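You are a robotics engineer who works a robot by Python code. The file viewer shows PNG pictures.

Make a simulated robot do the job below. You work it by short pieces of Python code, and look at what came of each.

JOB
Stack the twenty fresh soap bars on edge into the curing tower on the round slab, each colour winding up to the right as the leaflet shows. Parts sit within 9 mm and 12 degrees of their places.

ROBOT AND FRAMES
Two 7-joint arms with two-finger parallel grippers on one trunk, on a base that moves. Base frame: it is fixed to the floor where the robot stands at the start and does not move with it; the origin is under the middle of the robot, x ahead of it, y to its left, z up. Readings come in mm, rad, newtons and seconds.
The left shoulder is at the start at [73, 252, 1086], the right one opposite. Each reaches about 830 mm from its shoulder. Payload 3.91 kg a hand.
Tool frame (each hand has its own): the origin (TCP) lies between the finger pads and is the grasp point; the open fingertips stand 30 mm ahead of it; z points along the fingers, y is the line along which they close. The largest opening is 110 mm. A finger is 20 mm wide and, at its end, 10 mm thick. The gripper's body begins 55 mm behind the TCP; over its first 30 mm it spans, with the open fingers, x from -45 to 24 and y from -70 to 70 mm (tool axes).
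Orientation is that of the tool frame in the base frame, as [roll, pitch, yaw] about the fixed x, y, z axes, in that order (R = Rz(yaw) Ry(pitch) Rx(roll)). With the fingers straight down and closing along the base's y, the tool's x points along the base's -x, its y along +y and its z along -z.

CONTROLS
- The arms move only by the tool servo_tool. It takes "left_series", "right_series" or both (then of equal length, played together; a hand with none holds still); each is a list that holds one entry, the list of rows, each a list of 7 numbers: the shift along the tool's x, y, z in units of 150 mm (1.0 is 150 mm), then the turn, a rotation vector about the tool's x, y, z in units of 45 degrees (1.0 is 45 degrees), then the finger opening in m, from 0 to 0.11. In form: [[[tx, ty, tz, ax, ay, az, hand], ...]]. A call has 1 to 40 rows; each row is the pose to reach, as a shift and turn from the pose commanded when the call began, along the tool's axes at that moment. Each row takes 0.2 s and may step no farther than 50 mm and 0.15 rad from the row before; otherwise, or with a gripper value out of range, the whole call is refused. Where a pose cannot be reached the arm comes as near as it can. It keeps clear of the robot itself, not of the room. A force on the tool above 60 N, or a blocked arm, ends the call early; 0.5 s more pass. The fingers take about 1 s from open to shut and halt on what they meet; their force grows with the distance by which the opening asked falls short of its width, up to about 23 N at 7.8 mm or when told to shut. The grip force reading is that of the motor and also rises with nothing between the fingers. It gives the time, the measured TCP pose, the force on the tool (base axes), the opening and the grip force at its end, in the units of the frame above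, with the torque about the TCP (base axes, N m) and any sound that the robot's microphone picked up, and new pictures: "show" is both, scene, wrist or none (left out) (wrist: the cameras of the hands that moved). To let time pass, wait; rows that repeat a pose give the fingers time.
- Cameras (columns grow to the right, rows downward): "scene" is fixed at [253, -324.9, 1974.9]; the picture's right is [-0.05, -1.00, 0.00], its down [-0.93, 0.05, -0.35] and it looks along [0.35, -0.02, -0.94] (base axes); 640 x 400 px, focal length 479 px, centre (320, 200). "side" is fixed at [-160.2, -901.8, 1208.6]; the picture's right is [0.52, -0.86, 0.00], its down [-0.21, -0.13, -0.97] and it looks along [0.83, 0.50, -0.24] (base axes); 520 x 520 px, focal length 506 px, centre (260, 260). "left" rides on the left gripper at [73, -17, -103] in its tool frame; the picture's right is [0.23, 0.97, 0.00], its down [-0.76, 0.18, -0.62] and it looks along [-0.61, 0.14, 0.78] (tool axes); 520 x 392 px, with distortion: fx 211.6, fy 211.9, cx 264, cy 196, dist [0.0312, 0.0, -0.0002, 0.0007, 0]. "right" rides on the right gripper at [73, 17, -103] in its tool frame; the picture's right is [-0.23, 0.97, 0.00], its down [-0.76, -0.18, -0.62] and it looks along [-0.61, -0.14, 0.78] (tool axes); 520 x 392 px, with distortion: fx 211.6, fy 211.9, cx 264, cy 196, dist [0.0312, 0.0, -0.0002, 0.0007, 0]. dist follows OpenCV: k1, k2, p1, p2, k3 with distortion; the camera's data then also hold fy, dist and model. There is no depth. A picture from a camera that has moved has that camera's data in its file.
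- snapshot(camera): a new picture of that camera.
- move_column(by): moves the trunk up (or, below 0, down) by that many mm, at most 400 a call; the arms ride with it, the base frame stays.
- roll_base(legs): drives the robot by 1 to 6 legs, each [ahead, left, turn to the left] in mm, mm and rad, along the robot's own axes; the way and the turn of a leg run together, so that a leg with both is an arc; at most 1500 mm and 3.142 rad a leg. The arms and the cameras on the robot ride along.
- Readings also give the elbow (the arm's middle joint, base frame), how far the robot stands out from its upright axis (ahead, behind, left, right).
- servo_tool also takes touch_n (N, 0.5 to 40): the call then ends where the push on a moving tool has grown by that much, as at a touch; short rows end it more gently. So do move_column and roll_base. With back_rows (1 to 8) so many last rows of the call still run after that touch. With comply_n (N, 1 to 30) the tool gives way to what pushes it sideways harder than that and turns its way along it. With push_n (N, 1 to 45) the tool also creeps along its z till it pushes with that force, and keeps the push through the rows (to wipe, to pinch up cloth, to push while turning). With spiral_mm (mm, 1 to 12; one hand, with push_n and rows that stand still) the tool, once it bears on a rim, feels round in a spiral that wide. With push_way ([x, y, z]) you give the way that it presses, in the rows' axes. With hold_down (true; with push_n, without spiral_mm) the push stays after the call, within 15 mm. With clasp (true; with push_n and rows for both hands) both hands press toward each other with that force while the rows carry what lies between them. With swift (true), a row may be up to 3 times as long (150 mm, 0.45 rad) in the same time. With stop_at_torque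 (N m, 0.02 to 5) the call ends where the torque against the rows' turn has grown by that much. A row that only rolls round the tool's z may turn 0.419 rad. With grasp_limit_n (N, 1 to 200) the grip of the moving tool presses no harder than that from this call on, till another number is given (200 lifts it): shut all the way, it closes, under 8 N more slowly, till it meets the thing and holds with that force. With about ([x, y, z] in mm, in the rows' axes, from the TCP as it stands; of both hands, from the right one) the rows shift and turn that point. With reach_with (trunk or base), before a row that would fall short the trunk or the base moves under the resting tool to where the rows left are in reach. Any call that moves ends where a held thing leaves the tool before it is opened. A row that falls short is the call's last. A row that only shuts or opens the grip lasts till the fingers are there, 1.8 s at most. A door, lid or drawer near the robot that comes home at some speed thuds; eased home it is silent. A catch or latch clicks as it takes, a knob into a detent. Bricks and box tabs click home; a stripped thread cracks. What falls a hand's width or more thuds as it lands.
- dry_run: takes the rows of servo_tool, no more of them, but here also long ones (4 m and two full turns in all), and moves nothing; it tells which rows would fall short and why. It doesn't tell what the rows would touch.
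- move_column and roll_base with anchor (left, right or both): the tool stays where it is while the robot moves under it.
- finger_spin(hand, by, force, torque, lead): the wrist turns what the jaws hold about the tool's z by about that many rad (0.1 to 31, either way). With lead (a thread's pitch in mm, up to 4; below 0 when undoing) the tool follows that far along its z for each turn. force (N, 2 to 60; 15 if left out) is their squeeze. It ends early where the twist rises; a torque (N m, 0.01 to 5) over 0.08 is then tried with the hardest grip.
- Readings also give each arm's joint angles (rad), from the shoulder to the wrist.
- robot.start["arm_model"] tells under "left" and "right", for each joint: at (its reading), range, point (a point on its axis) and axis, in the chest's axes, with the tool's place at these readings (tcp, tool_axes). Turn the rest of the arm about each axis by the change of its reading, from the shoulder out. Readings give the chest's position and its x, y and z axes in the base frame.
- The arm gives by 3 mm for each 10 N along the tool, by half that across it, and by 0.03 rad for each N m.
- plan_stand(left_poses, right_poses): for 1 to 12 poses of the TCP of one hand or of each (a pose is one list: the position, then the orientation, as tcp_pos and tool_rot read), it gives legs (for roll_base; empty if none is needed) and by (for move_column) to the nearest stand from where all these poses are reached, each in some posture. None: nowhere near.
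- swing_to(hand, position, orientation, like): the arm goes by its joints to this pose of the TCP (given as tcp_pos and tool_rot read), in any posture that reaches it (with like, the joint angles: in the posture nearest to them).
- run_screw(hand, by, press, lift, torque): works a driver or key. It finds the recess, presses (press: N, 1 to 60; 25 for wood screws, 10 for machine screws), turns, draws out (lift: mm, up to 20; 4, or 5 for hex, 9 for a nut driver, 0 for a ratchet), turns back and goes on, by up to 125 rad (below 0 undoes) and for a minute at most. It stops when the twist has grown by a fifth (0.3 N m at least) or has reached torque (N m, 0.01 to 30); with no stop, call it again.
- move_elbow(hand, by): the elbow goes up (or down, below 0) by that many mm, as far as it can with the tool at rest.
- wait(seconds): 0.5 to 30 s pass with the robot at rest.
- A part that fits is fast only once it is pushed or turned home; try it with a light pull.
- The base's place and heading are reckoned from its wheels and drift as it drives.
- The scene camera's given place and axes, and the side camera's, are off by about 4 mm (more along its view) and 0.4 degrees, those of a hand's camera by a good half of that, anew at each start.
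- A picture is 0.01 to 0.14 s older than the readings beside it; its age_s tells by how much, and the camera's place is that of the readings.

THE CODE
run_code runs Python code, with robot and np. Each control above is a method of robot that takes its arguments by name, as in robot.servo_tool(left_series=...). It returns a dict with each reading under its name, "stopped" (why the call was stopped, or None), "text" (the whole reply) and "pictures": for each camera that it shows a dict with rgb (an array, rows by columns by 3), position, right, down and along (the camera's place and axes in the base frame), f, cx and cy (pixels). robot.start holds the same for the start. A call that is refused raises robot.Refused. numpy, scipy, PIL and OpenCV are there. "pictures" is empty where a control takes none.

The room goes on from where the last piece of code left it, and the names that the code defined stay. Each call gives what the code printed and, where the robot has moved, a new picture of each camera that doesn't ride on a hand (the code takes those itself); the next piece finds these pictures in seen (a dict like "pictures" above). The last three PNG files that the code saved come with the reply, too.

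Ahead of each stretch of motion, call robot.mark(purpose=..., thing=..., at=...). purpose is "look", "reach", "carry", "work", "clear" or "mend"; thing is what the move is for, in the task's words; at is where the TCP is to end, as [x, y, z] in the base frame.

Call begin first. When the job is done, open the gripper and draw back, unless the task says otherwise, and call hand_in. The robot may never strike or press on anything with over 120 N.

Request:
begin()

```text
The code runs in /workdir/runs/start0.
time_s: 0.0
left_tcp_pos: [496.9, 33.2, 1128.0]
left_tool_rot: [3.14, 0.002, -3.141]
left_contact_force: [0.2, 0.6, 0.9]
left_torque: [0.03, -0.01, 0.01]
left_grip_width: 110.1
left_finger_force: 0.0
left_joint angles: [2.428, 0.213, -1.3, 1.384, -1.306, 1.95, -1.874]
left_elbow: [385.7, 295.3, 1197.7]
right_tcp_pos: [342.5, -263.3, 1132.6]
right_tool_rot: [-3.141, 0.002, -3.142]
right_contact_force: [0.6, -0.9, 0.1]
right_torque: [0.01, 0.01, 0.01]
right_grip_width: 110.0
right_finger_force: 0.1
right_joint angles: [0.38, 2.293, 0.716, 2.145, 2.417, -1.524, 0.883]
right_elbow: [133.3, -489.5, 1316.3]
trunk travel left (down, up): [-350.0, 164.0]
robot x, y, heading: [0.4, -0.4, -0.003]
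stands out: [544.0, 306.0, 367.0, 567.0]
chest position: [56.4, 0.0, 1095.8]
chest axes: [[0.8595, 0.0, -0.5112], [0.0, 1.0, 0.0], [0.5112, 0.0, 0.8595]]
at 0 s; pictures: scene, side
```

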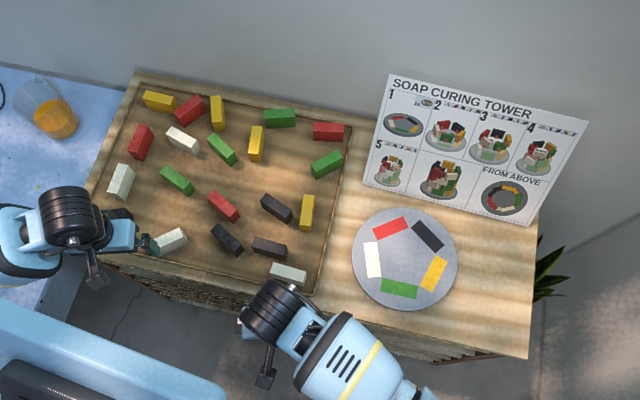

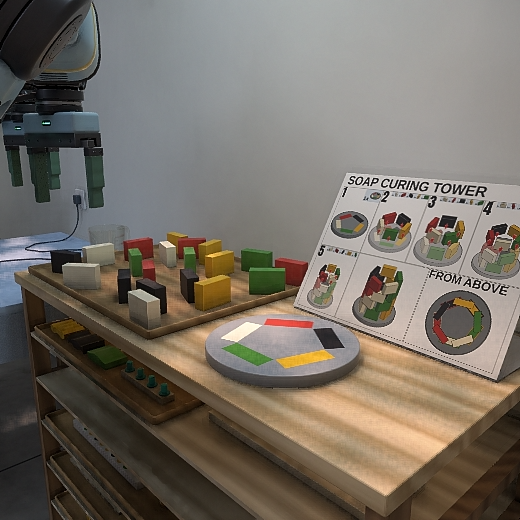

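```python
from PIL import Image
import cv2, json
print(robot.start.keys())
print(robot.start['text'] if 'text' in robot.start else '')
print(robot.start['arm_model'])
P={}
for c in ['scene','side','left','right']:
    r=robot.snapshot(camera=c)
    p=r['pictures'][c]; P[c]=p
    print(c,{k:v for k,v in p.items() if k!='rgb'})
def up(im,box,s,name):
    x0,y0,x1,y1=box
    a=cv2.resize(im[y0:y1,x0:x1],None,fx=s,fy=s,interpolation=cv2.INTER_CUBIC)
    Image.fromarray(a).save(name)
up(P['scene']['rgb'],(350,60,600,320),5,'a.png')
up(P['side']['rgb'],(280,160,520,400),5,'b.png')
Image.fromarray(np.vstack([P['left']['rgb'],P['right']['rgb']])).save('c.png')
```

```text
dict_keys(['stopped', 'text', 'time_s', 'left_tcp_pos', 'left_tool_rot', 'left_contact_force', 'left_torque', 'left_grip_width', 'left_finger_force', 'left_joint angles', 'left_elbow', 'right_tcp_pos', 'right_tool_rot', 'right_contact_force', 'right_torque', 'right_grip_width', 'right_finger_force', 'right_joint angles', 'right_elbow', 'trunk travel left (down, up)', 'robot x, y, heading', 'stands out', 'chest position', 'chest axes', 'pictures', 'arm_model'])
time_s: 0.0
left_tcp_pos: [496.9, 33.2, 1128.0]
left_tool_rot: [3.14, 0.002, -3.141]
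left_contact_force: [0.2, 0.6, 0.9]
left_torque: [0.03, -0.01, 0.01]
left_grip_width: 110.1
left_finger_force: 0.0
left_joint angles: [2.428, 0.213, -1.3, 1.384, -1.306, 1.95, -1.874]
left_elbow: [385.7, 295.3, 1197.7]
right_tcp_pos: [342.5, -263.3, 1132.6]
right_tool_rot: [-3.141, 0.002, -3.142]
right_contact_force: [0.6, -0.9, 0.1]
right_torque: [0.01, 0.01, 0.01]
right_grip_width: 110.0
right_finger_force: 0.1
right_joint angles: [0.38, 2.293, 0.716, 2.145, 2.417, -1.524, 0.883]
right_elbow: [133.3, -489.5, 1316.3]
trunk travel left (down, up): [-350.0, 164.0]
robot x, y, heading: [0.4, -0.4, -0.003]
stands out: [544.0, 306.0, 367.0, 567.0]
chest position: [56.4, 0.0, 1095.8]
chest axes: [[0.8595, 0.0, -0.5112], [0.0, 1.0, 0.0], [0.5112, 0.0, 0.8595]]
{'left': {'at': [2.42793, 0.21223, -1.29957, 1.38335, -1.30586, 1.94936, -1.87466], 'range': [[-1.15192, 2.96706], [-0.40143, 2.56563], [-2.56563, 2.56563], [0.03491, 2.51327], [-2.86234, 2.86234], [-2.00713, 2.00713], [-3.00197, 3.00197]], 'point': [[20.0, 182.0, 0.0], [20.0, 252.0, 0.0], [83.9, 273.0, 73.8], [230.9, 293.9, 255.8], [255.1, 218.2, 321.0], [265.7, 33.1, 417.3], [293.9, 33.1, 370.0]], 'axis': [[0.0, -1.0, 0.0], [-0.756, 0.0, 0.6546], [-0.6399, -0.2107, -0.739], [0.7653, -0.2618, -0.588], [-0.0508, 0.8861, -0.4607], [0.8196, 0.3006, 0.4877], [-0.5114, 0.0003, 0.8593]], 'slides': [False, False, False, False, False, False, False], 'tcp': [362.9, 33.1, 254.0], 'tool_axes': [[-0.8593, -0.0015, -0.5114], [-0.0012, 1.0, -0.0011], [0.5114, -0.0003, -0.8593]]}, 'right': {'at': [0.38118, 2.29389, 0.71558, 2.14588, 2.41798, -1.52455, 0.88366], 'range': [[-1.15192, 2.96706], [-0.40143, 2.56563], [-2.56563, 2.56563], [0.03491, 2.51327], [-2.86234, 2.86234], [-2.00713, 2.00713], [-3.00197, 3.00197]], 'point': [[20.0, -182.0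, 0.0], [20.0, -252.0, 0.0], [-4.6, -326.9, 61.3], [-46.4, -488.5, 226.5], [11.7, -424.4, 282.0], [130.4, -263.1, 341.5], [158.6, -263.1, 294.3]], 'axis': [[0.0, -1.0, 0.0], [-0.9282, 0.0, -0.3721], [-0.2462, -0.7497, 0.6143], [-0.8195, 0.4994, 0.2811], [0.5682, 0.7721, 0.2847], [0.6637, -0.6345, 0.3961], [0.5122, -0.0004, -0.8588]], 'slides': [False, False, False, False, False, False, False], 'tcp': [227.7, -263.2, 178.3], 'tool_axes': [[-0.8588, 0.0003, -0.5122], [0.0004, 1.0, -0.0002], [0.5122, -0.0004, -0.8588]]}}
scene {'position': array([ 253. , -324.9, 1974.9]), 'right': array([-0.0529, -0.9986,  0.    ]), 'down': array([-0.9339,  0.0494, -0.3542]), 'along': array([ 0.3537, -0.0187, -0.9352]), 'f': 478.6, 'cx': 320.0, 'cy': 200.0, 'age_s': 0.044}
side {'position': array([-160.2, -901.8, 1208.6]), 'right': array([ 0.5157, -0.8568,  0.    ]), 'down': array([-0.2081, -0.1253, -0.9701]), 'along': array([ 0.8311,  0.5002, -0.2429]), 'f': 505.7, 'cx': 260.0, 'cy': 260.0, 'age_s': 0.03}
left {'position': array([ 424.8,   16.9, 1230.8]), 'right': array([-0.2284,  0.9736,  0.    ]), 'down': array([0.7609, 0.1785, 0.6238]), 'along': array([ 0.6072,  0.1425, -0.7816]), 'f': 211.6, 'cx': 264.0, 'cy': 196.0, 'fy': 211.9, 'dist': array([ 0.0312,  0.    , -0.0002,  0.0007,  0.    ]), 'model': 'radial', 'age_s': 0.043}
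right {'position': array([ 270.4, -246.9, 1236.3]), 'right': array([2.267e-01, 9.740e-01, 5.000e-04]), 'down': array([ 0.7615, -0.1776,  0.6233]), 'along': array([ 0.6073, -0.1408, -0.7819]), 'f': 211.6, 'cx': 264.0, 'cy': 196.0, 'fy': 211.9, 'dist': array([ 0.0312,  0.    , -0.0002,  0.0007,  0.    ]), 'model': 'radial', 'age_s': 0.05}
at 0 s; pictures: a.png, b.png, c.png
```

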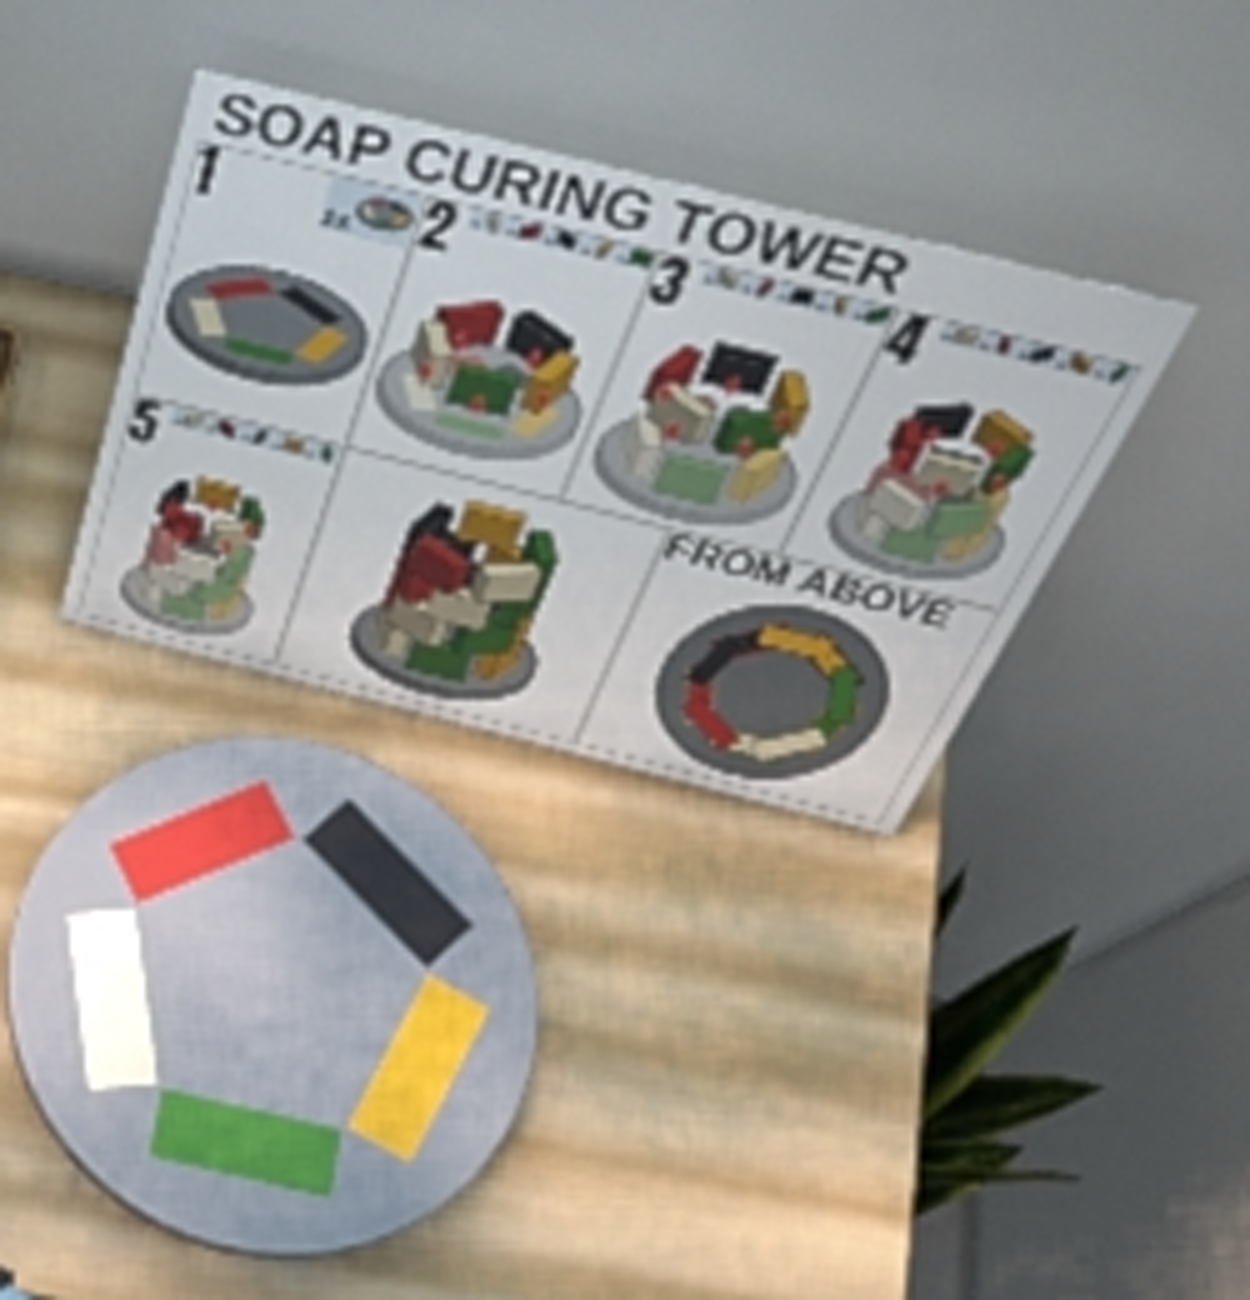

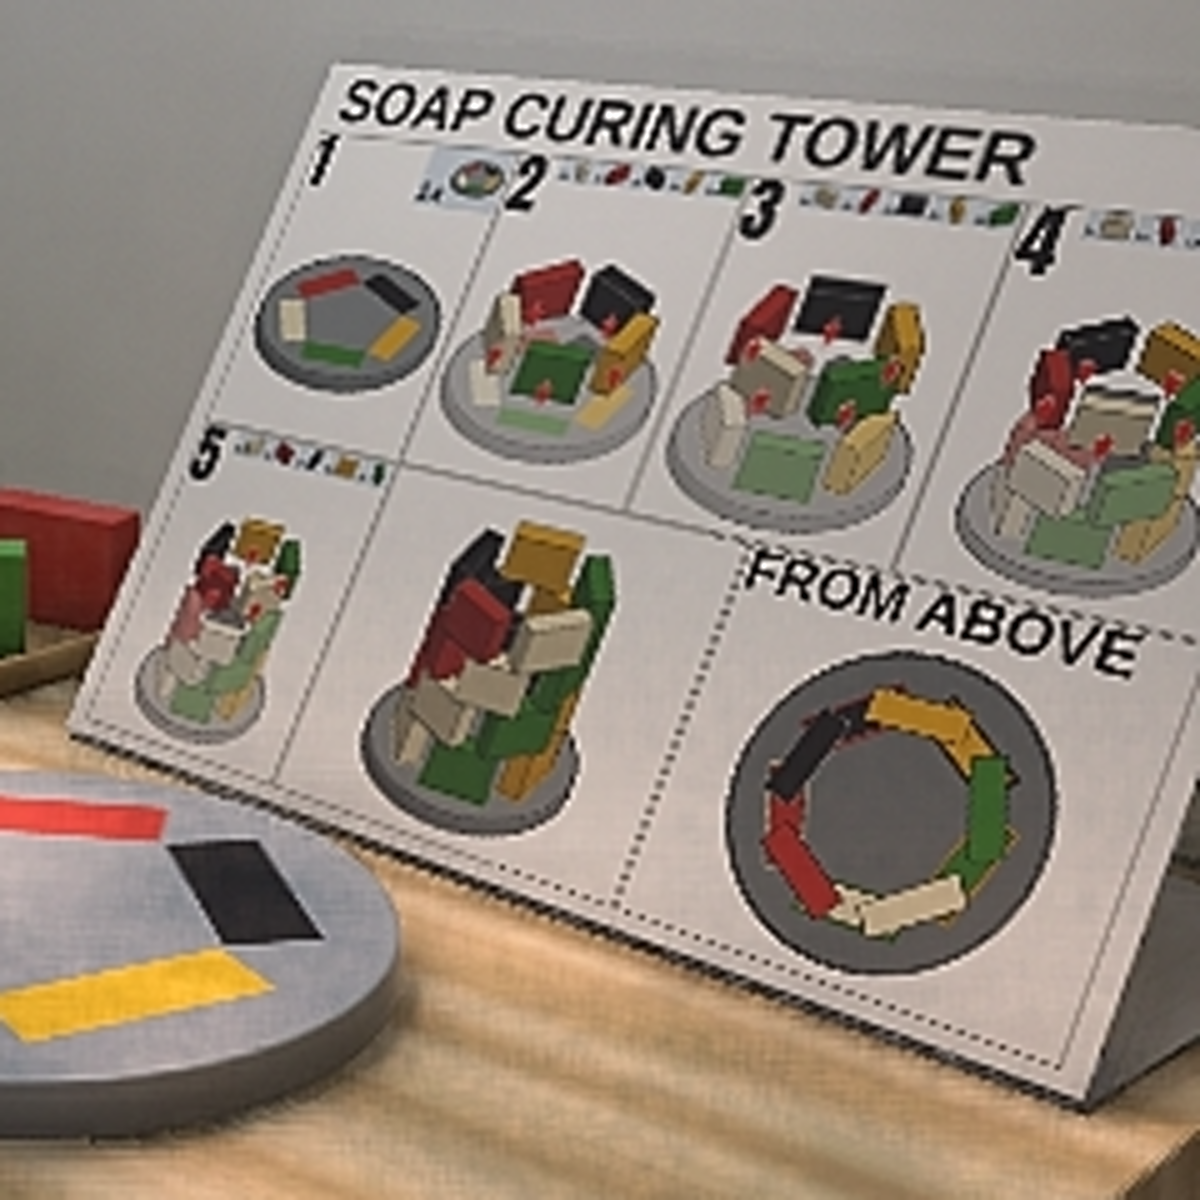

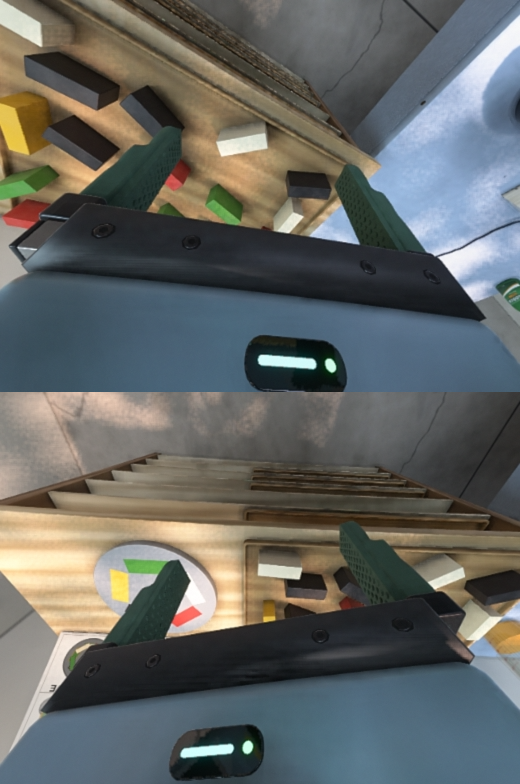

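```python
def snap(c,n=1):
    ims=[];p=None
    for i in range(n):
        p=robot.snapshot(camera=c)['pictures'][c]; ims.append(p['rgb'].astype(np.float32))
    p=dict(p); p['rgb']=np.clip(np.mean(ims,0)+0.5,0,255).astype(np.uint8); p['f32']=np.mean(ims,0)
    return p
P0={c:snap(c,8) for c in ['scene','side','left','right']}
def ray(p,uv):
    uv=np.array(uv,float).reshape(-1,2)
    if 'dist' in p:
        K=np.array([[p['f'],0,p['cx']],[0,p['fy'],p['cy']],[0,0,1]])
        n=cv2.undistortPoints(uv.reshape(-1,1,2),K,np.array(p['dist'])).reshape(-1,2)
    else:
        n=(uv-[p['cx'],p['cy']])/p['f']
    d=n[:,:1]*p['right']+n[:,1:]*p['down']+p['along']
    return d/np.linalg.norm(d,axis=1,keepdims=True)
def proj(p,X):
    X=np.array(X,float).reshape(-1,3)-p['position']
    z=X@p['along']; x=X@p['right']/z; y=X@p['down']/z
    if 'dist' in p:
        k1,k2,p1,p2,k3=p['dist']; r2=x*x+y*y; s=1+k1*r2+k2*r2*r2+k3*r2**3
        x,y=x*s+2*p1*x*y+p2*(r2+2*x*x), y*s+p1*(r2+2*y*y)+2*p2*x*y
    return np.c_[p['cx']+p['f']*x,p['cy']+p.get('fy',p['f'])*y]
def onz(p,uv,z):
    d=ray(p,uv); t=(z-p['position'][2])/d[:,2]
    return p['position']+d*t[:,None]
def tri(obs):
    A=np.zeros((3,3));b=np.zeros(3)
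    for p,uv in obs:
        d=ray(p,uv)[0]; M=np.eye(3)-np.outer(d,d); A+=M; b+=M@p['position']
    X=np.linalg.solve(A,b)
    return X,[np.round(proj(p,X)[0]-uv,1) for p,uv in obs]
# leaflet rectification
src=np.float32([[196,69],[1197,307],[893,834],[62,615]])/5+[350,60]-0.4
H=cv2.getPerspectiveTransform(src.astype(np.float32),np.float32([[0,0],[1400,0],[1400,990],[0,990]]))
Image.fromarray(cv2.warpPerspective(P0['scene']['rgb'],H,(1400,990),flags=cv2.INTER_CUBIC)).save('a.png')
up(P0['scene']['rgb'],(70,60,370,320),4,'b.png')
up(P0['side']['rgb'],(0,200,380,400),4,'c.png')
```

```text
at 0 s; pictures: a.png, b.png, c.png
```

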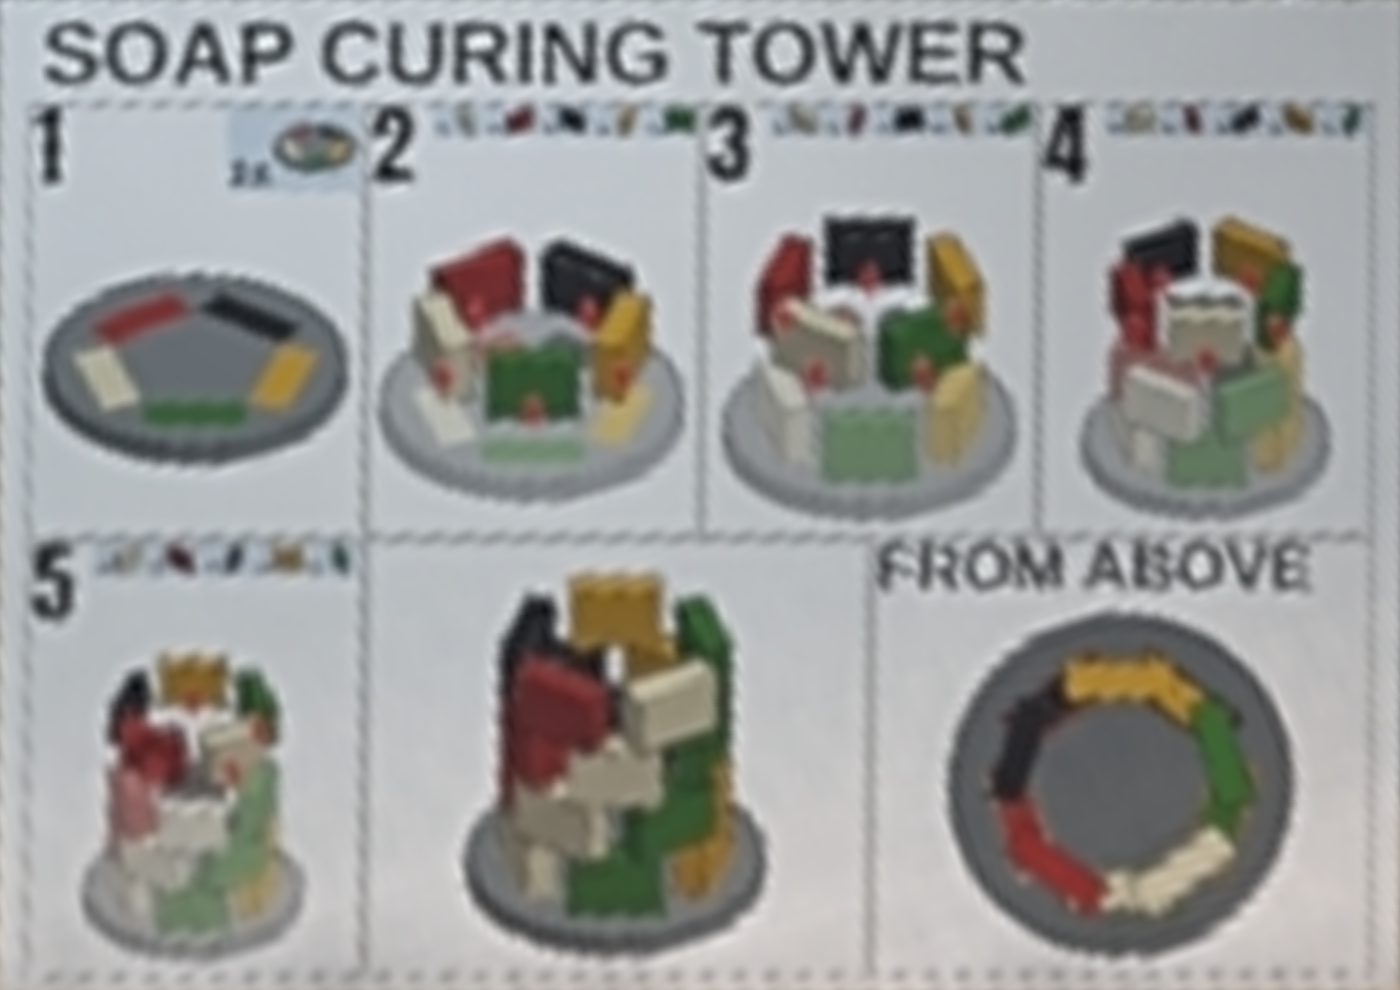

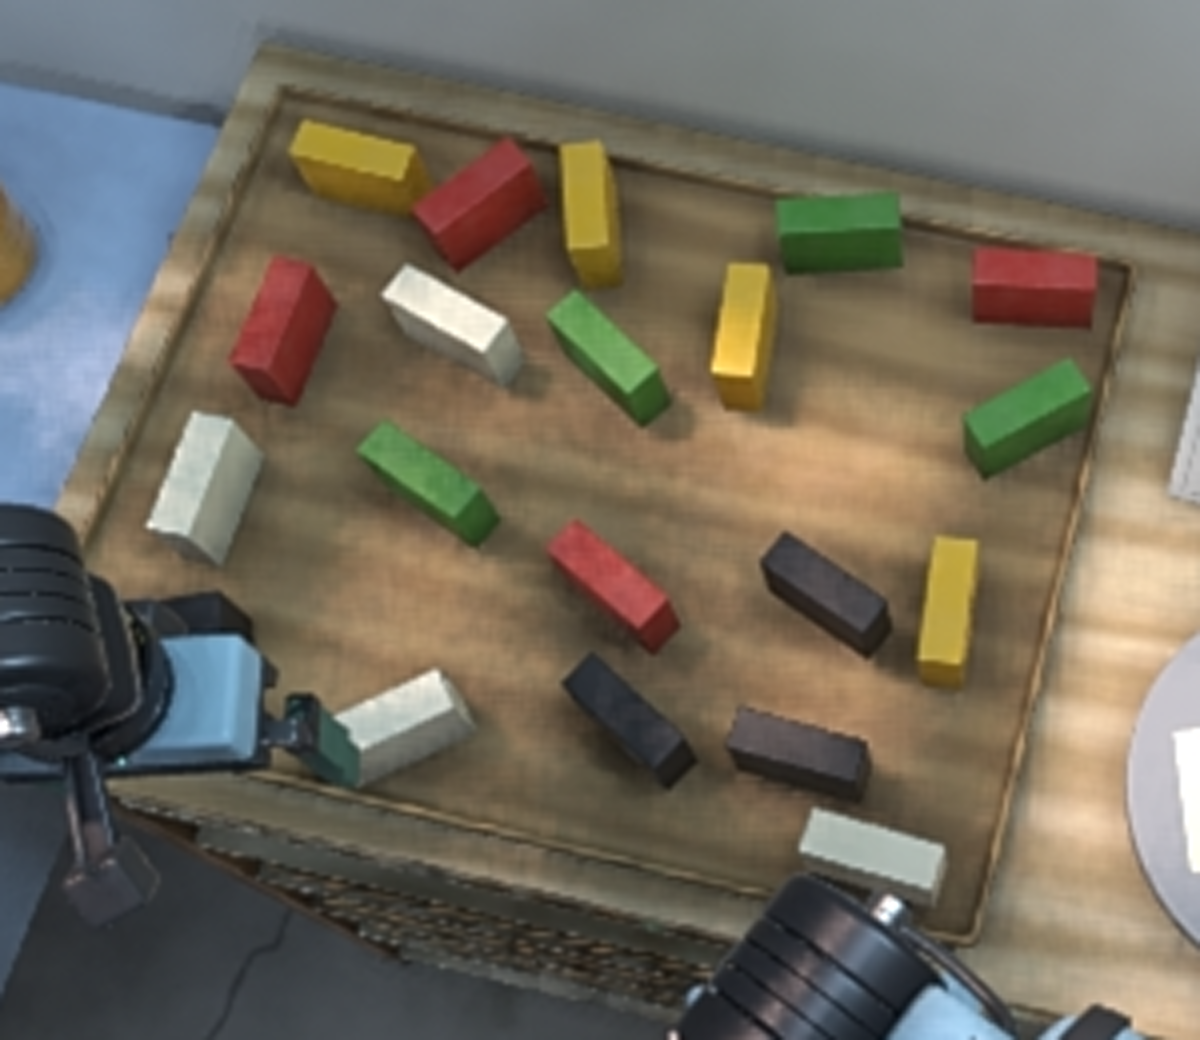

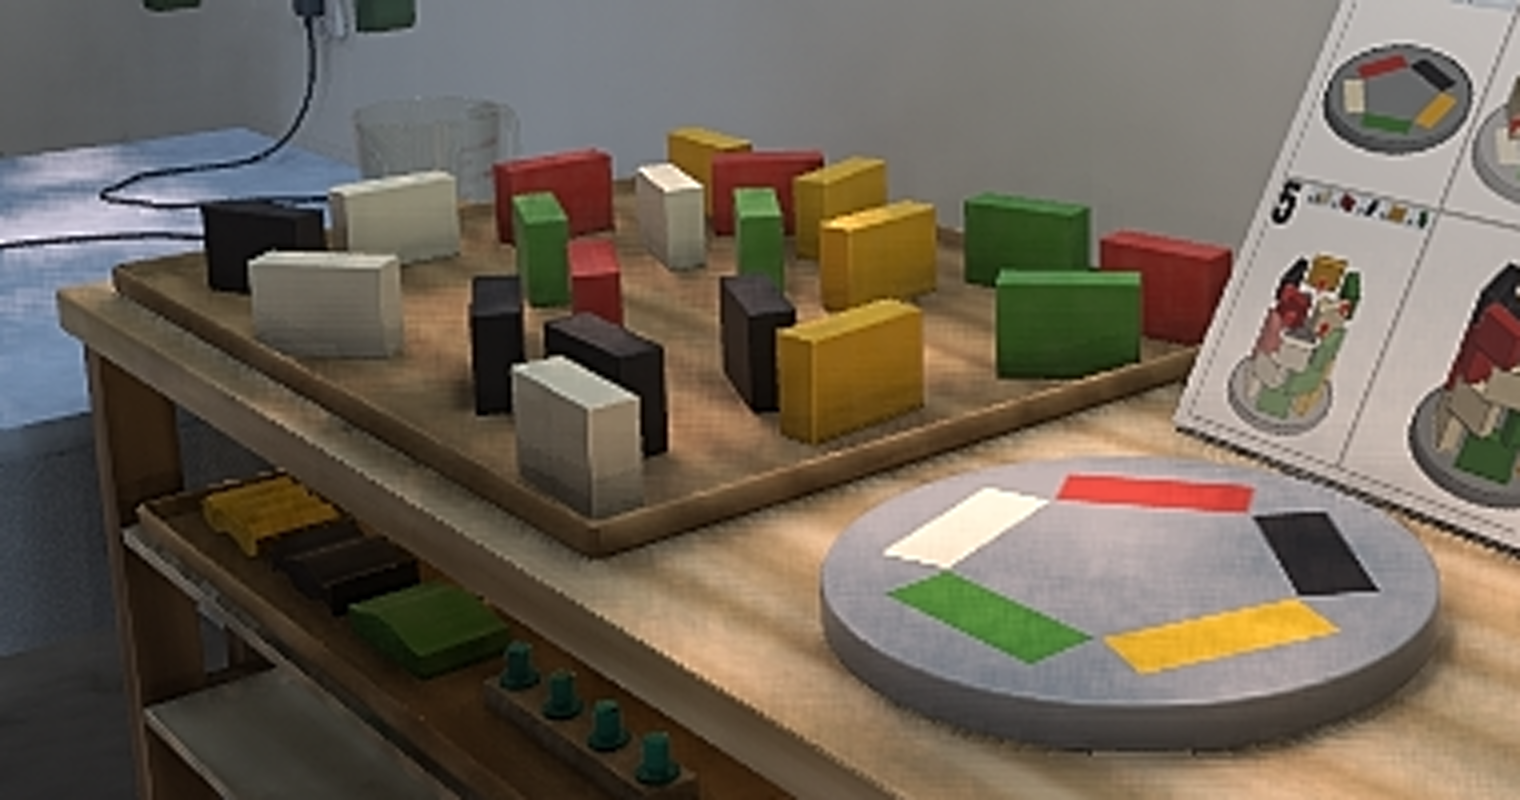

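```python
def px(pts,s,off): return (np.array(pts,float)+0.5)/s-0.5+off
S=P0['scene'];D=P0['side']
ms={'red':[(111,845),(266,781),(293,836),(137,904)],'black':[(348,799),(473,926),(429,966),(304,838)],
'yellow':[(489,1008),(408,1163),(349,1128),(431,975)],'green':[(330,1196),(150,1154),(163,1090),(341,1131)],'white':[(90,1090),(67,915),(135,908),(157,1085)]}
md={'red':[(1068,475),(1255,487),(1249,513),(1056,499)],'black':[(1326,512),(1380,591),(1300,596),(1254,517)],
'yellow':[(1340,630),(1142,674),(1103,638),(1295,600)],'green':[(1031,664),(887,594),(948,571),(1094,638)],'white':[(882,555),(990,488),(1050,499),(945,568)]}
np.set_printoptions(suppress=True,precision=2,linewidth=150)
for c in ms:
    a=px(ms[c],5,(350,60)); b=px(md[c],4,(0,200))
    Xs=[]
    for u,v in zip(a,b):
        X,e=tri([(S,u),(D,v)]); Xs.append(X); print(c,X,e)
    Xs=np.array(Xs); print(' len',[round(np.linalg.norm(Xs[i]-Xs[(i+1)%4]),1) for i in range(4)])
# yellow bar near the slab
a=px([(935,537),(978,540),(965,657),(919,654),(962,688),(920,685)],4,(70,60))
b=px([(892,299),(922,307),(812,342),(777,332),(814,443),(780,432)],4,(0,200))
for u,v in zip(a,b): print(tri([(S,u),(D,v)]))
up(P0['left']['rgb'],(0,0,400,260),3,'a.png')
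up(P0['right']['rgb'],(60,110,520,290),3,'b.png')
```

```text
red [ 586.62 -466.32  882.92] [array([-0., -0.]), array([-0.,  0.])]
red [ 615.53 -544.84  882.79] [array([ 0.4, -0.3]), array([-0.6,  0.2])]
red [ 587.6  -554.92  881.94] [array([ 0.4, -0.3]), array([-0.7,  0.3])]
red [ 557.37 -476.52  882.94] [array([ 0.2, -0.2]), array([-0.4,  0.1])]
 len [np.float64(83.7), np.float64(29.7), np.float64(84.0), np.float64(31.0)]
black [ 604.58 -583.47  882.45] [array([ 0.4, -0.3]), array([-0.7,  0.3])]
black [ 538.81 -634.54  882.21] [array([ 0.5, -0.4]), array([-0.9,  0.3])]
black [ 520.01 -610.07  882.07] [array([ 0.1, -0.1]), array([-0.1,  0.1])]
black [ 585.73 -559.2   881.94] [array([ 0.1, -0.1]), array([-0.2,  0.1])]
 len [np.float64(83.3), np.float64(30.9), np.float64(83.1), np.float64(30.7)]
yellow [ 498.75 -635.5   882.12] [array([ 0.2, -0.1]), array([-0.3,  0.1])]
yellow [ 429.41 -588.33  881.31] [array([ 0.2, -0.2]), array([-0.4,  0.2])]
yellow [ 446.35 -563.03  882.47] [array([ 0.1, -0.1]), array([-0.2,  0.1])]
yellow [ 515.5  -610.18  882.21] [array([-0.,  0.]), array([0., 0.])]
 len [np.float64(83.9), np.float64(30.5), np.float64(83.7), np.float64(30.4)]
green [ 416.07 -550.47  881.49] [array([ 0., -0.]), array([-0.,  0.])]
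green [ 439.08 -470.62  881.9 ] [array([-0.1,  0.1]), array([ 0.1, -0. ])]
green [ 468.12 -479.6   882.77] [array([ 0. , -0.1]), array([-0.1,  0.1])]
green [ 445.4  -559.49  881.93] [array([ 0.2, -0.2]), array([-0.4,  0.1])]
 len [np.float64(83.1), np.float64(30.4), np.float64(83.1), np.float64(30.7)]
white [ 469.97 -446.05  881.75] [array([-0.,  0.]), array([0., 0.])]
white [ 554.29 -443.5   882.39] [array([ 0.4, -0.4]), array([-0.7,  0.2])]
white [ 555.13 -475.09  883.48] [array([ 0.1, -0.1]), array([-0.2,  0.1])]
white [ 470.43 -476.89  882.69] [array([-0.,  0.]), array([0., 0.])]
 len [np.float64(84.4), np.float64(31.6), np.float64(84.7), np.float64(30.9)]
(array([ 669.9 , -308.96,  922.5 ]), [array([ 0.6, -0.6]), array([-0.9,  0.2])])
(array([ 665.21, -333.01,  923.27]), [array([ 0.1, -0.1]), array([-0.1,  0. ])])
(array([ 592.16, -320.49,  922.09]), [array([-0.6,  0.6]), array([ 0.9, -0.2])])
(array([ 596.07, -294.73,  921.96]), [array([-0.3,  0.3]), array([ 0.4, -0.1])])
(array([ 590.83, -318.87,  869.71]), [array([-0.,  0.]), array([0.1, 0. ])])
(array([ 594.48, -294.1 ,  869.69]), [array([ 0.1, -0.1]), array([-0.2,  0.1])])
at 0 s; pictures: a.png, b.png
```

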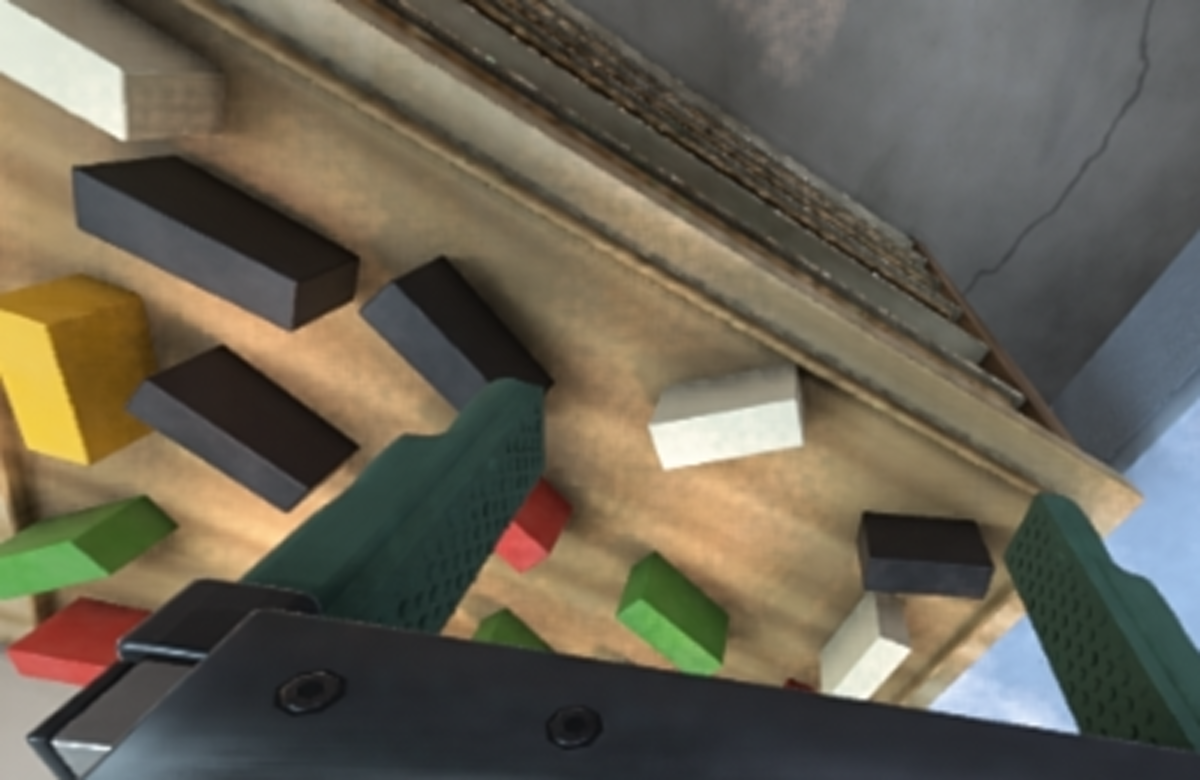

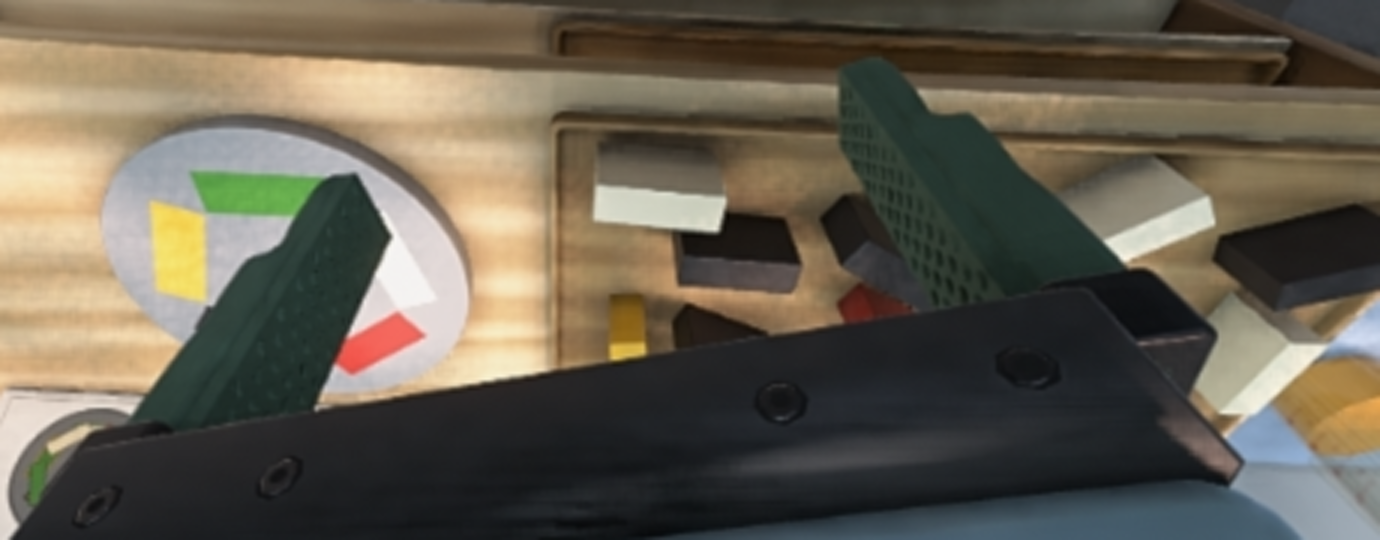

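```python
tops={
'Y1':[(302,120),(416,146),(404,180),(290,153)],
'R1':[(510,139),(532,163),(437,233),(413,207)],
'Y2':[(559,144),(602,140),(610,246),(567,250)],
'G1':[(776,199),(898,191),(901,226),(779,234)],
'R2':[(975,247),(1098,254),(1096,290),(973,284)],
'R3':[(273,256),(313,264),(272,373),(230,363)],
'W1':[(407,264),(510,322),(485,352),(383,294)],
'G2':[(577,290),(659,368),(630,394),(547,315)],
'Y3':[(728,263),(770,264),(755,377),(711,374)],
'G3':[(1070,359),(1092,388),(984,450),(963,418)],
'W2':[(194,411),(233,419),(187,535),(146,526)],
'G4':[(385,420),(481,491),(454,520),(358,448)],
'R4':[(576,519),(669,598),(640,627),(548,547)],
'K1':[(785,532),(888,602),(864,634),(760,563)],
'Y4':[(935,537),(978,540),(965,657),(919,654)],
'K2':[(593,652),(683,738),(651,767),(562,682)],
'K3':[(740,706),(868,741),(857,779),(726,744)],
'W3':[(438,669),(452,705),(338,753),(324,717)],
'W4':[(813,808),(946,845),(935,886),(799,849)]}
def rectfit(X):
    c=X.mean(0); e=[X[1]-X[0]+X[2]-X[3],X[2]-X[1]+X[3]-X[0]]
    e=[v[:2]/2 for v in e]; e.sort(key=lambda v:-np.linalg.norm(v))
    return c[0],c[1],(np.arctan2(e[0][1],e[0][0])+np.pi/2)%np.pi-np.pi/2,np.linalg.norm(e[0]),np.linalg.norm(e[1])
bars={}
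for k,v in tops.items():
    r=rectfit(onz(S,px(v,4,(70,60)),922)); bars[k]=np.array(r[:3]); print(k,np.round([r[0],r[1],np.degrees(r[2]),r[3],r[4]],1))
r=rectfit(onz(P0['left'],px([(865,555),(993,565),(985,598),(862,590)],3,(0,0)),922)); bars['K4']=np.array(r[:3]); print(np.round(r,2))
print('table corners',onz(S,[(136,70),(528,358),(95,265),(540,200)],862))
print('tray',onz(S,px([(283,90),(1132,266),(975,942)],4,(70,60)),877))
print('slab',onz(S,px([(10,975),(538,1020),(275,736),(280,1255)],5,(350,60)),882))
for u,v in [((196,69),(331,64)),((62,615),(68,735)),((893,834),(1087,1103))]:
    print('leaflet',tri([(S,px(u,5,(350,60))),(D,px(v,5,(280,160)))]))
print(onz(S,px([(1197,307)],5,(350,60)),1050))
```

```text
Y1 [954.8  53.9  72.3  77.9  25.4]
R1 [924.3 -24.3 -50.9  75.5  24.6]
Y2 [913.8 -95.    5.1  78.3  27.2]
G1 [ 892.1 -255.6  -88.7   77.1   25.5]
R2 [ 845.3 -377.4   83.5   76.9   25.9]
R3 [838.9  95.8 -14.9  76.8  26.9]
W1 [837.2 -11.3  56.1  78.8  24.6]
G2 [ 808.7 -108.9   42.4   76.8   24.3]
Y3 [ 819.8 -193.8   -7.5   77.9   26.7]
G3 [ 752.8 -367.2  -61.3   77.    24.2]
W2 [734.1 136.  -15.6  77.1  25.4]
G4 [728.5  -0.8  50.2  78.   23.4]
R4 [ 656.6 -115.    46.3   76.4   23.6]
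K1 [ 643.6 -241.4   51.7   76.1   24. ]
Y4 [ 631.1 -314.4   -9.1   73.    26.1]
K2 [ 572.5 -124.6   44.1   74.6   24.2]
K3 [ 547.7 -224.5   71.5   77.1   23.1]
W3 [578.7   8.7 -68.3  68.1  23.8]
W4 [ 485.4 -265.6   71.5   78.2   24. ]
[637.19 150.66  -1.43  77.77  26.19]
table corners [[1085.64  141.75  862.  ]
 [ 276.7  -786.49  862.  ]
 [ 537.91  192.86  862.  ]
 [ 644.97 -893.41  862.  ]]
tray [[1034.47  120.39  877.  ]
 [ 869.26 -442.6   877.  ]
 [ 437.31 -319.5   877.  ]]
slab [[ 525.96 -413.4   882.  ]
 [ 491.58 -656.91  882.  ]
 [ 637.84 -551.    882.  ]
 [ 391.   -524.65  882.  ]]
leaflet (array([ 850.08, -502.21, 1128.86]), [array([ 0.4, -0.3]), array([-0.5,  0.2])])
leaflet (array([ 713.8 , -454.98,  865.22]), [array([-0.,  0.]), array([0., 0.])])
leaflet (array([ 578.19, -850.34,  865.7 ]), [array([ 0.8, -0.4]), array([-1.4,  0.5])])
[[ 757.39 -945.33 1050.  ]]
at 0 s; pictures: none, as the robot has not moved
```

```python
from scipy.spatial.transform import Rotation as Rot
def Rdown(yaw):  # tool x along heading 'yaw' , z down
    c,s=np.cos(yaw),np.sin(yaw)
    return np.array([[c,s,0],[s,-c,0],[0,0,-1.]])
def rpy(R): return Rot.from_matrix(R).as_euler('xyz')
def pose(x,y,z,yaw): return [float(x),float(y),float(z)]+[float(v) for v in rpy(Rdown(yaw))]
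tw=[pose(511+75*np.cos(a),-538+75*np.sin(a),z,a+np.pi/2) for a,z in [(0,925),(1.57,925),(-1.57,1130),(3.14,1130)]]
def bp(k): return pose(bars[k][0],bars[k][1],915,bars[k][2]+np.pi)
for name,kw in [('right all',dict(right_poses=[bp(k) for k in ['Y1','R1','G1','R2','R3','W2','K4','W4']]+tw)),
                ('right Y1',dict(right_poses=[bp('Y1')])),
                ('right G1',dict(right_poses=[bp('G1')])),
                ('left Y1',dict(left_poses=[bp('Y1')])),
                ('right tw',dict(right_poses=tw)),
                ('left tw',dict(left_poses=tw)),
                ('right tw+G1',dict(right_poses=tw+[bp('G1'),bp('R2'),bp('W4')])),
                ('both',dict(right_poses=tw+[bp('G1'),bp('R2'),bp('W4')],left_poses=tw+[bp('Y1'),bp('K4'),bp('R3')]))]:
    try:
        r=robot.plan_stand(**kw); print(name,r['text'] if r else r)
    except Exception as e: print(name,'ERR',e)
```

```text
right all legs: [[225.0, 150.0, 0.0], [0.0, 0.0, 0.524]]
by: 100.0
right Y1 legs: [[225.0, 75.0, 0.0], [0.0, 0.0, 1.047]]
by: 0.0
right G1 legs: [[225.0, 75.0, 0.0], [0.0, 0.0, 0.524]]
by: 0.0
left Y1 legs: [[225.0, 75.0, 0.0], [0.0, 0.0, -1.047]]
by: 0.0
right tw legs: [[75.0, -75.0, 0.0]]
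by: 0.0
left tw legs: [[75.0, -375.0, 0.0], [0.0, 0.0, -0.524]]
by: 100.0
right tw+G1 legs: [[225.0, 150.0, 0.0], [0.0, 0.0, 0.524]]
by: 100.0
both legs: None
by: None
at 0 s; pictures: scene, side
```

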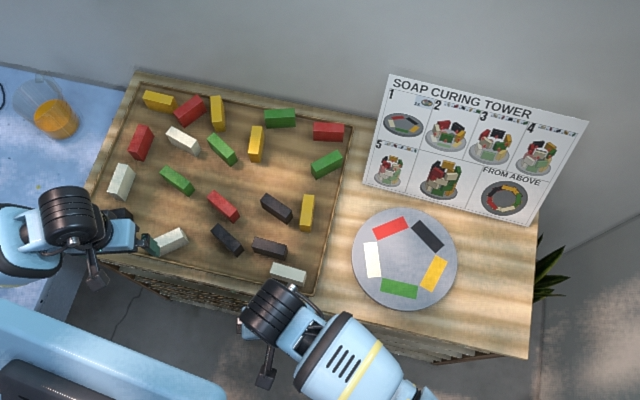

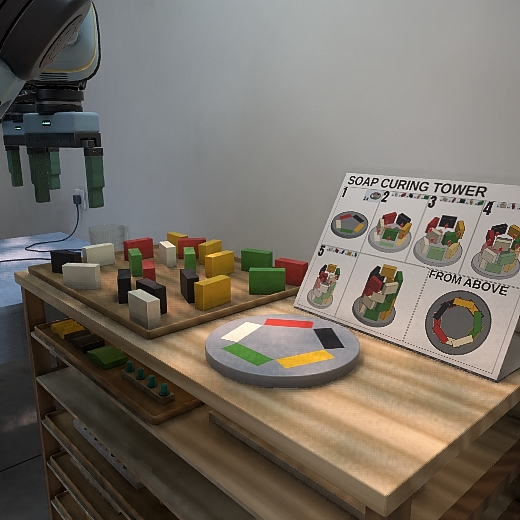

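```python
g=lambda im:(255*(im/255.)**0.6).astype(np.uint8)
up(g(P0['scene']['rgb']),(0,220,400,400),3,'a.png')
up(g(P0['right']['rgb']),(0,0,520,200),3,'b.png')
up(g(P0['side']['rgb']),(0,0,520,520),2,'c.png')
for z in [0,300]:
    print(onz(S,[(230,399),(240,399),(200,370),(100,330),(480,399)],z))
    print(onz(P0['right'],[(0,0),(130,0),(260,0),(390,0),(519,0)],z))
    print(onz(P0['left'],[(0,0),(130,0),(260,0),(390,0),(519,0)],z))
print(onz(P0['right'],[(152,62),(385,75)],0))
```

```text
[[ 208.     21.06    0.  ]
 [ 205.99  -17.01    0.  ]
 [ 318.59  139.      0.  ]
 [ 491.09  543.92    0.  ]
 [ 157.59 -930.61    0.  ]]
[[  -28.09 -1301.41     0.  ]
 [   75.39  -781.12     0.  ]
 [  193.5   -246.13     0.  ]
 [  323.87   285.96     0.  ]
 [  459.77   794.55     0.  ]]
[[  624.42 -1056.84     0.  ]
 [  487.19  -546.55     0.  ]
 [  356.57   -16.91     0.  ]
 [  238.22   515.3      0.  ]
 [  135.22  1028.78     0.  ]]
[[ 214.84  -31.49  300.  ]
 [ 213.13  -63.78  300.  ]
 [ 308.63   68.53  300.  ]
 [ 454.92  411.94  300.  ]
 [ 172.08 -838.6   300.  ]]
[[   44.34 -1045.52   300.  ]
 [  122.71  -651.49   300.  ]
 [  212.16  -246.32   300.  ]
 [  310.89   156.66   300.  ]
 [  413.82   541.83   300.  ]]
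[[ 575.77 -795.12  300.  ]
 [ 471.98 -409.21  300.  ]
 [ 373.2    -8.67  300.  ]
 [ 283.7   393.82  300.  ]
 [ 205.81  782.14  300.  ]]
[[ 288.92 -814.63    0.  ]
 [ 607.55  304.24    0.  ]]
at 0 s; pictures: a.png, b.png, c.png
```

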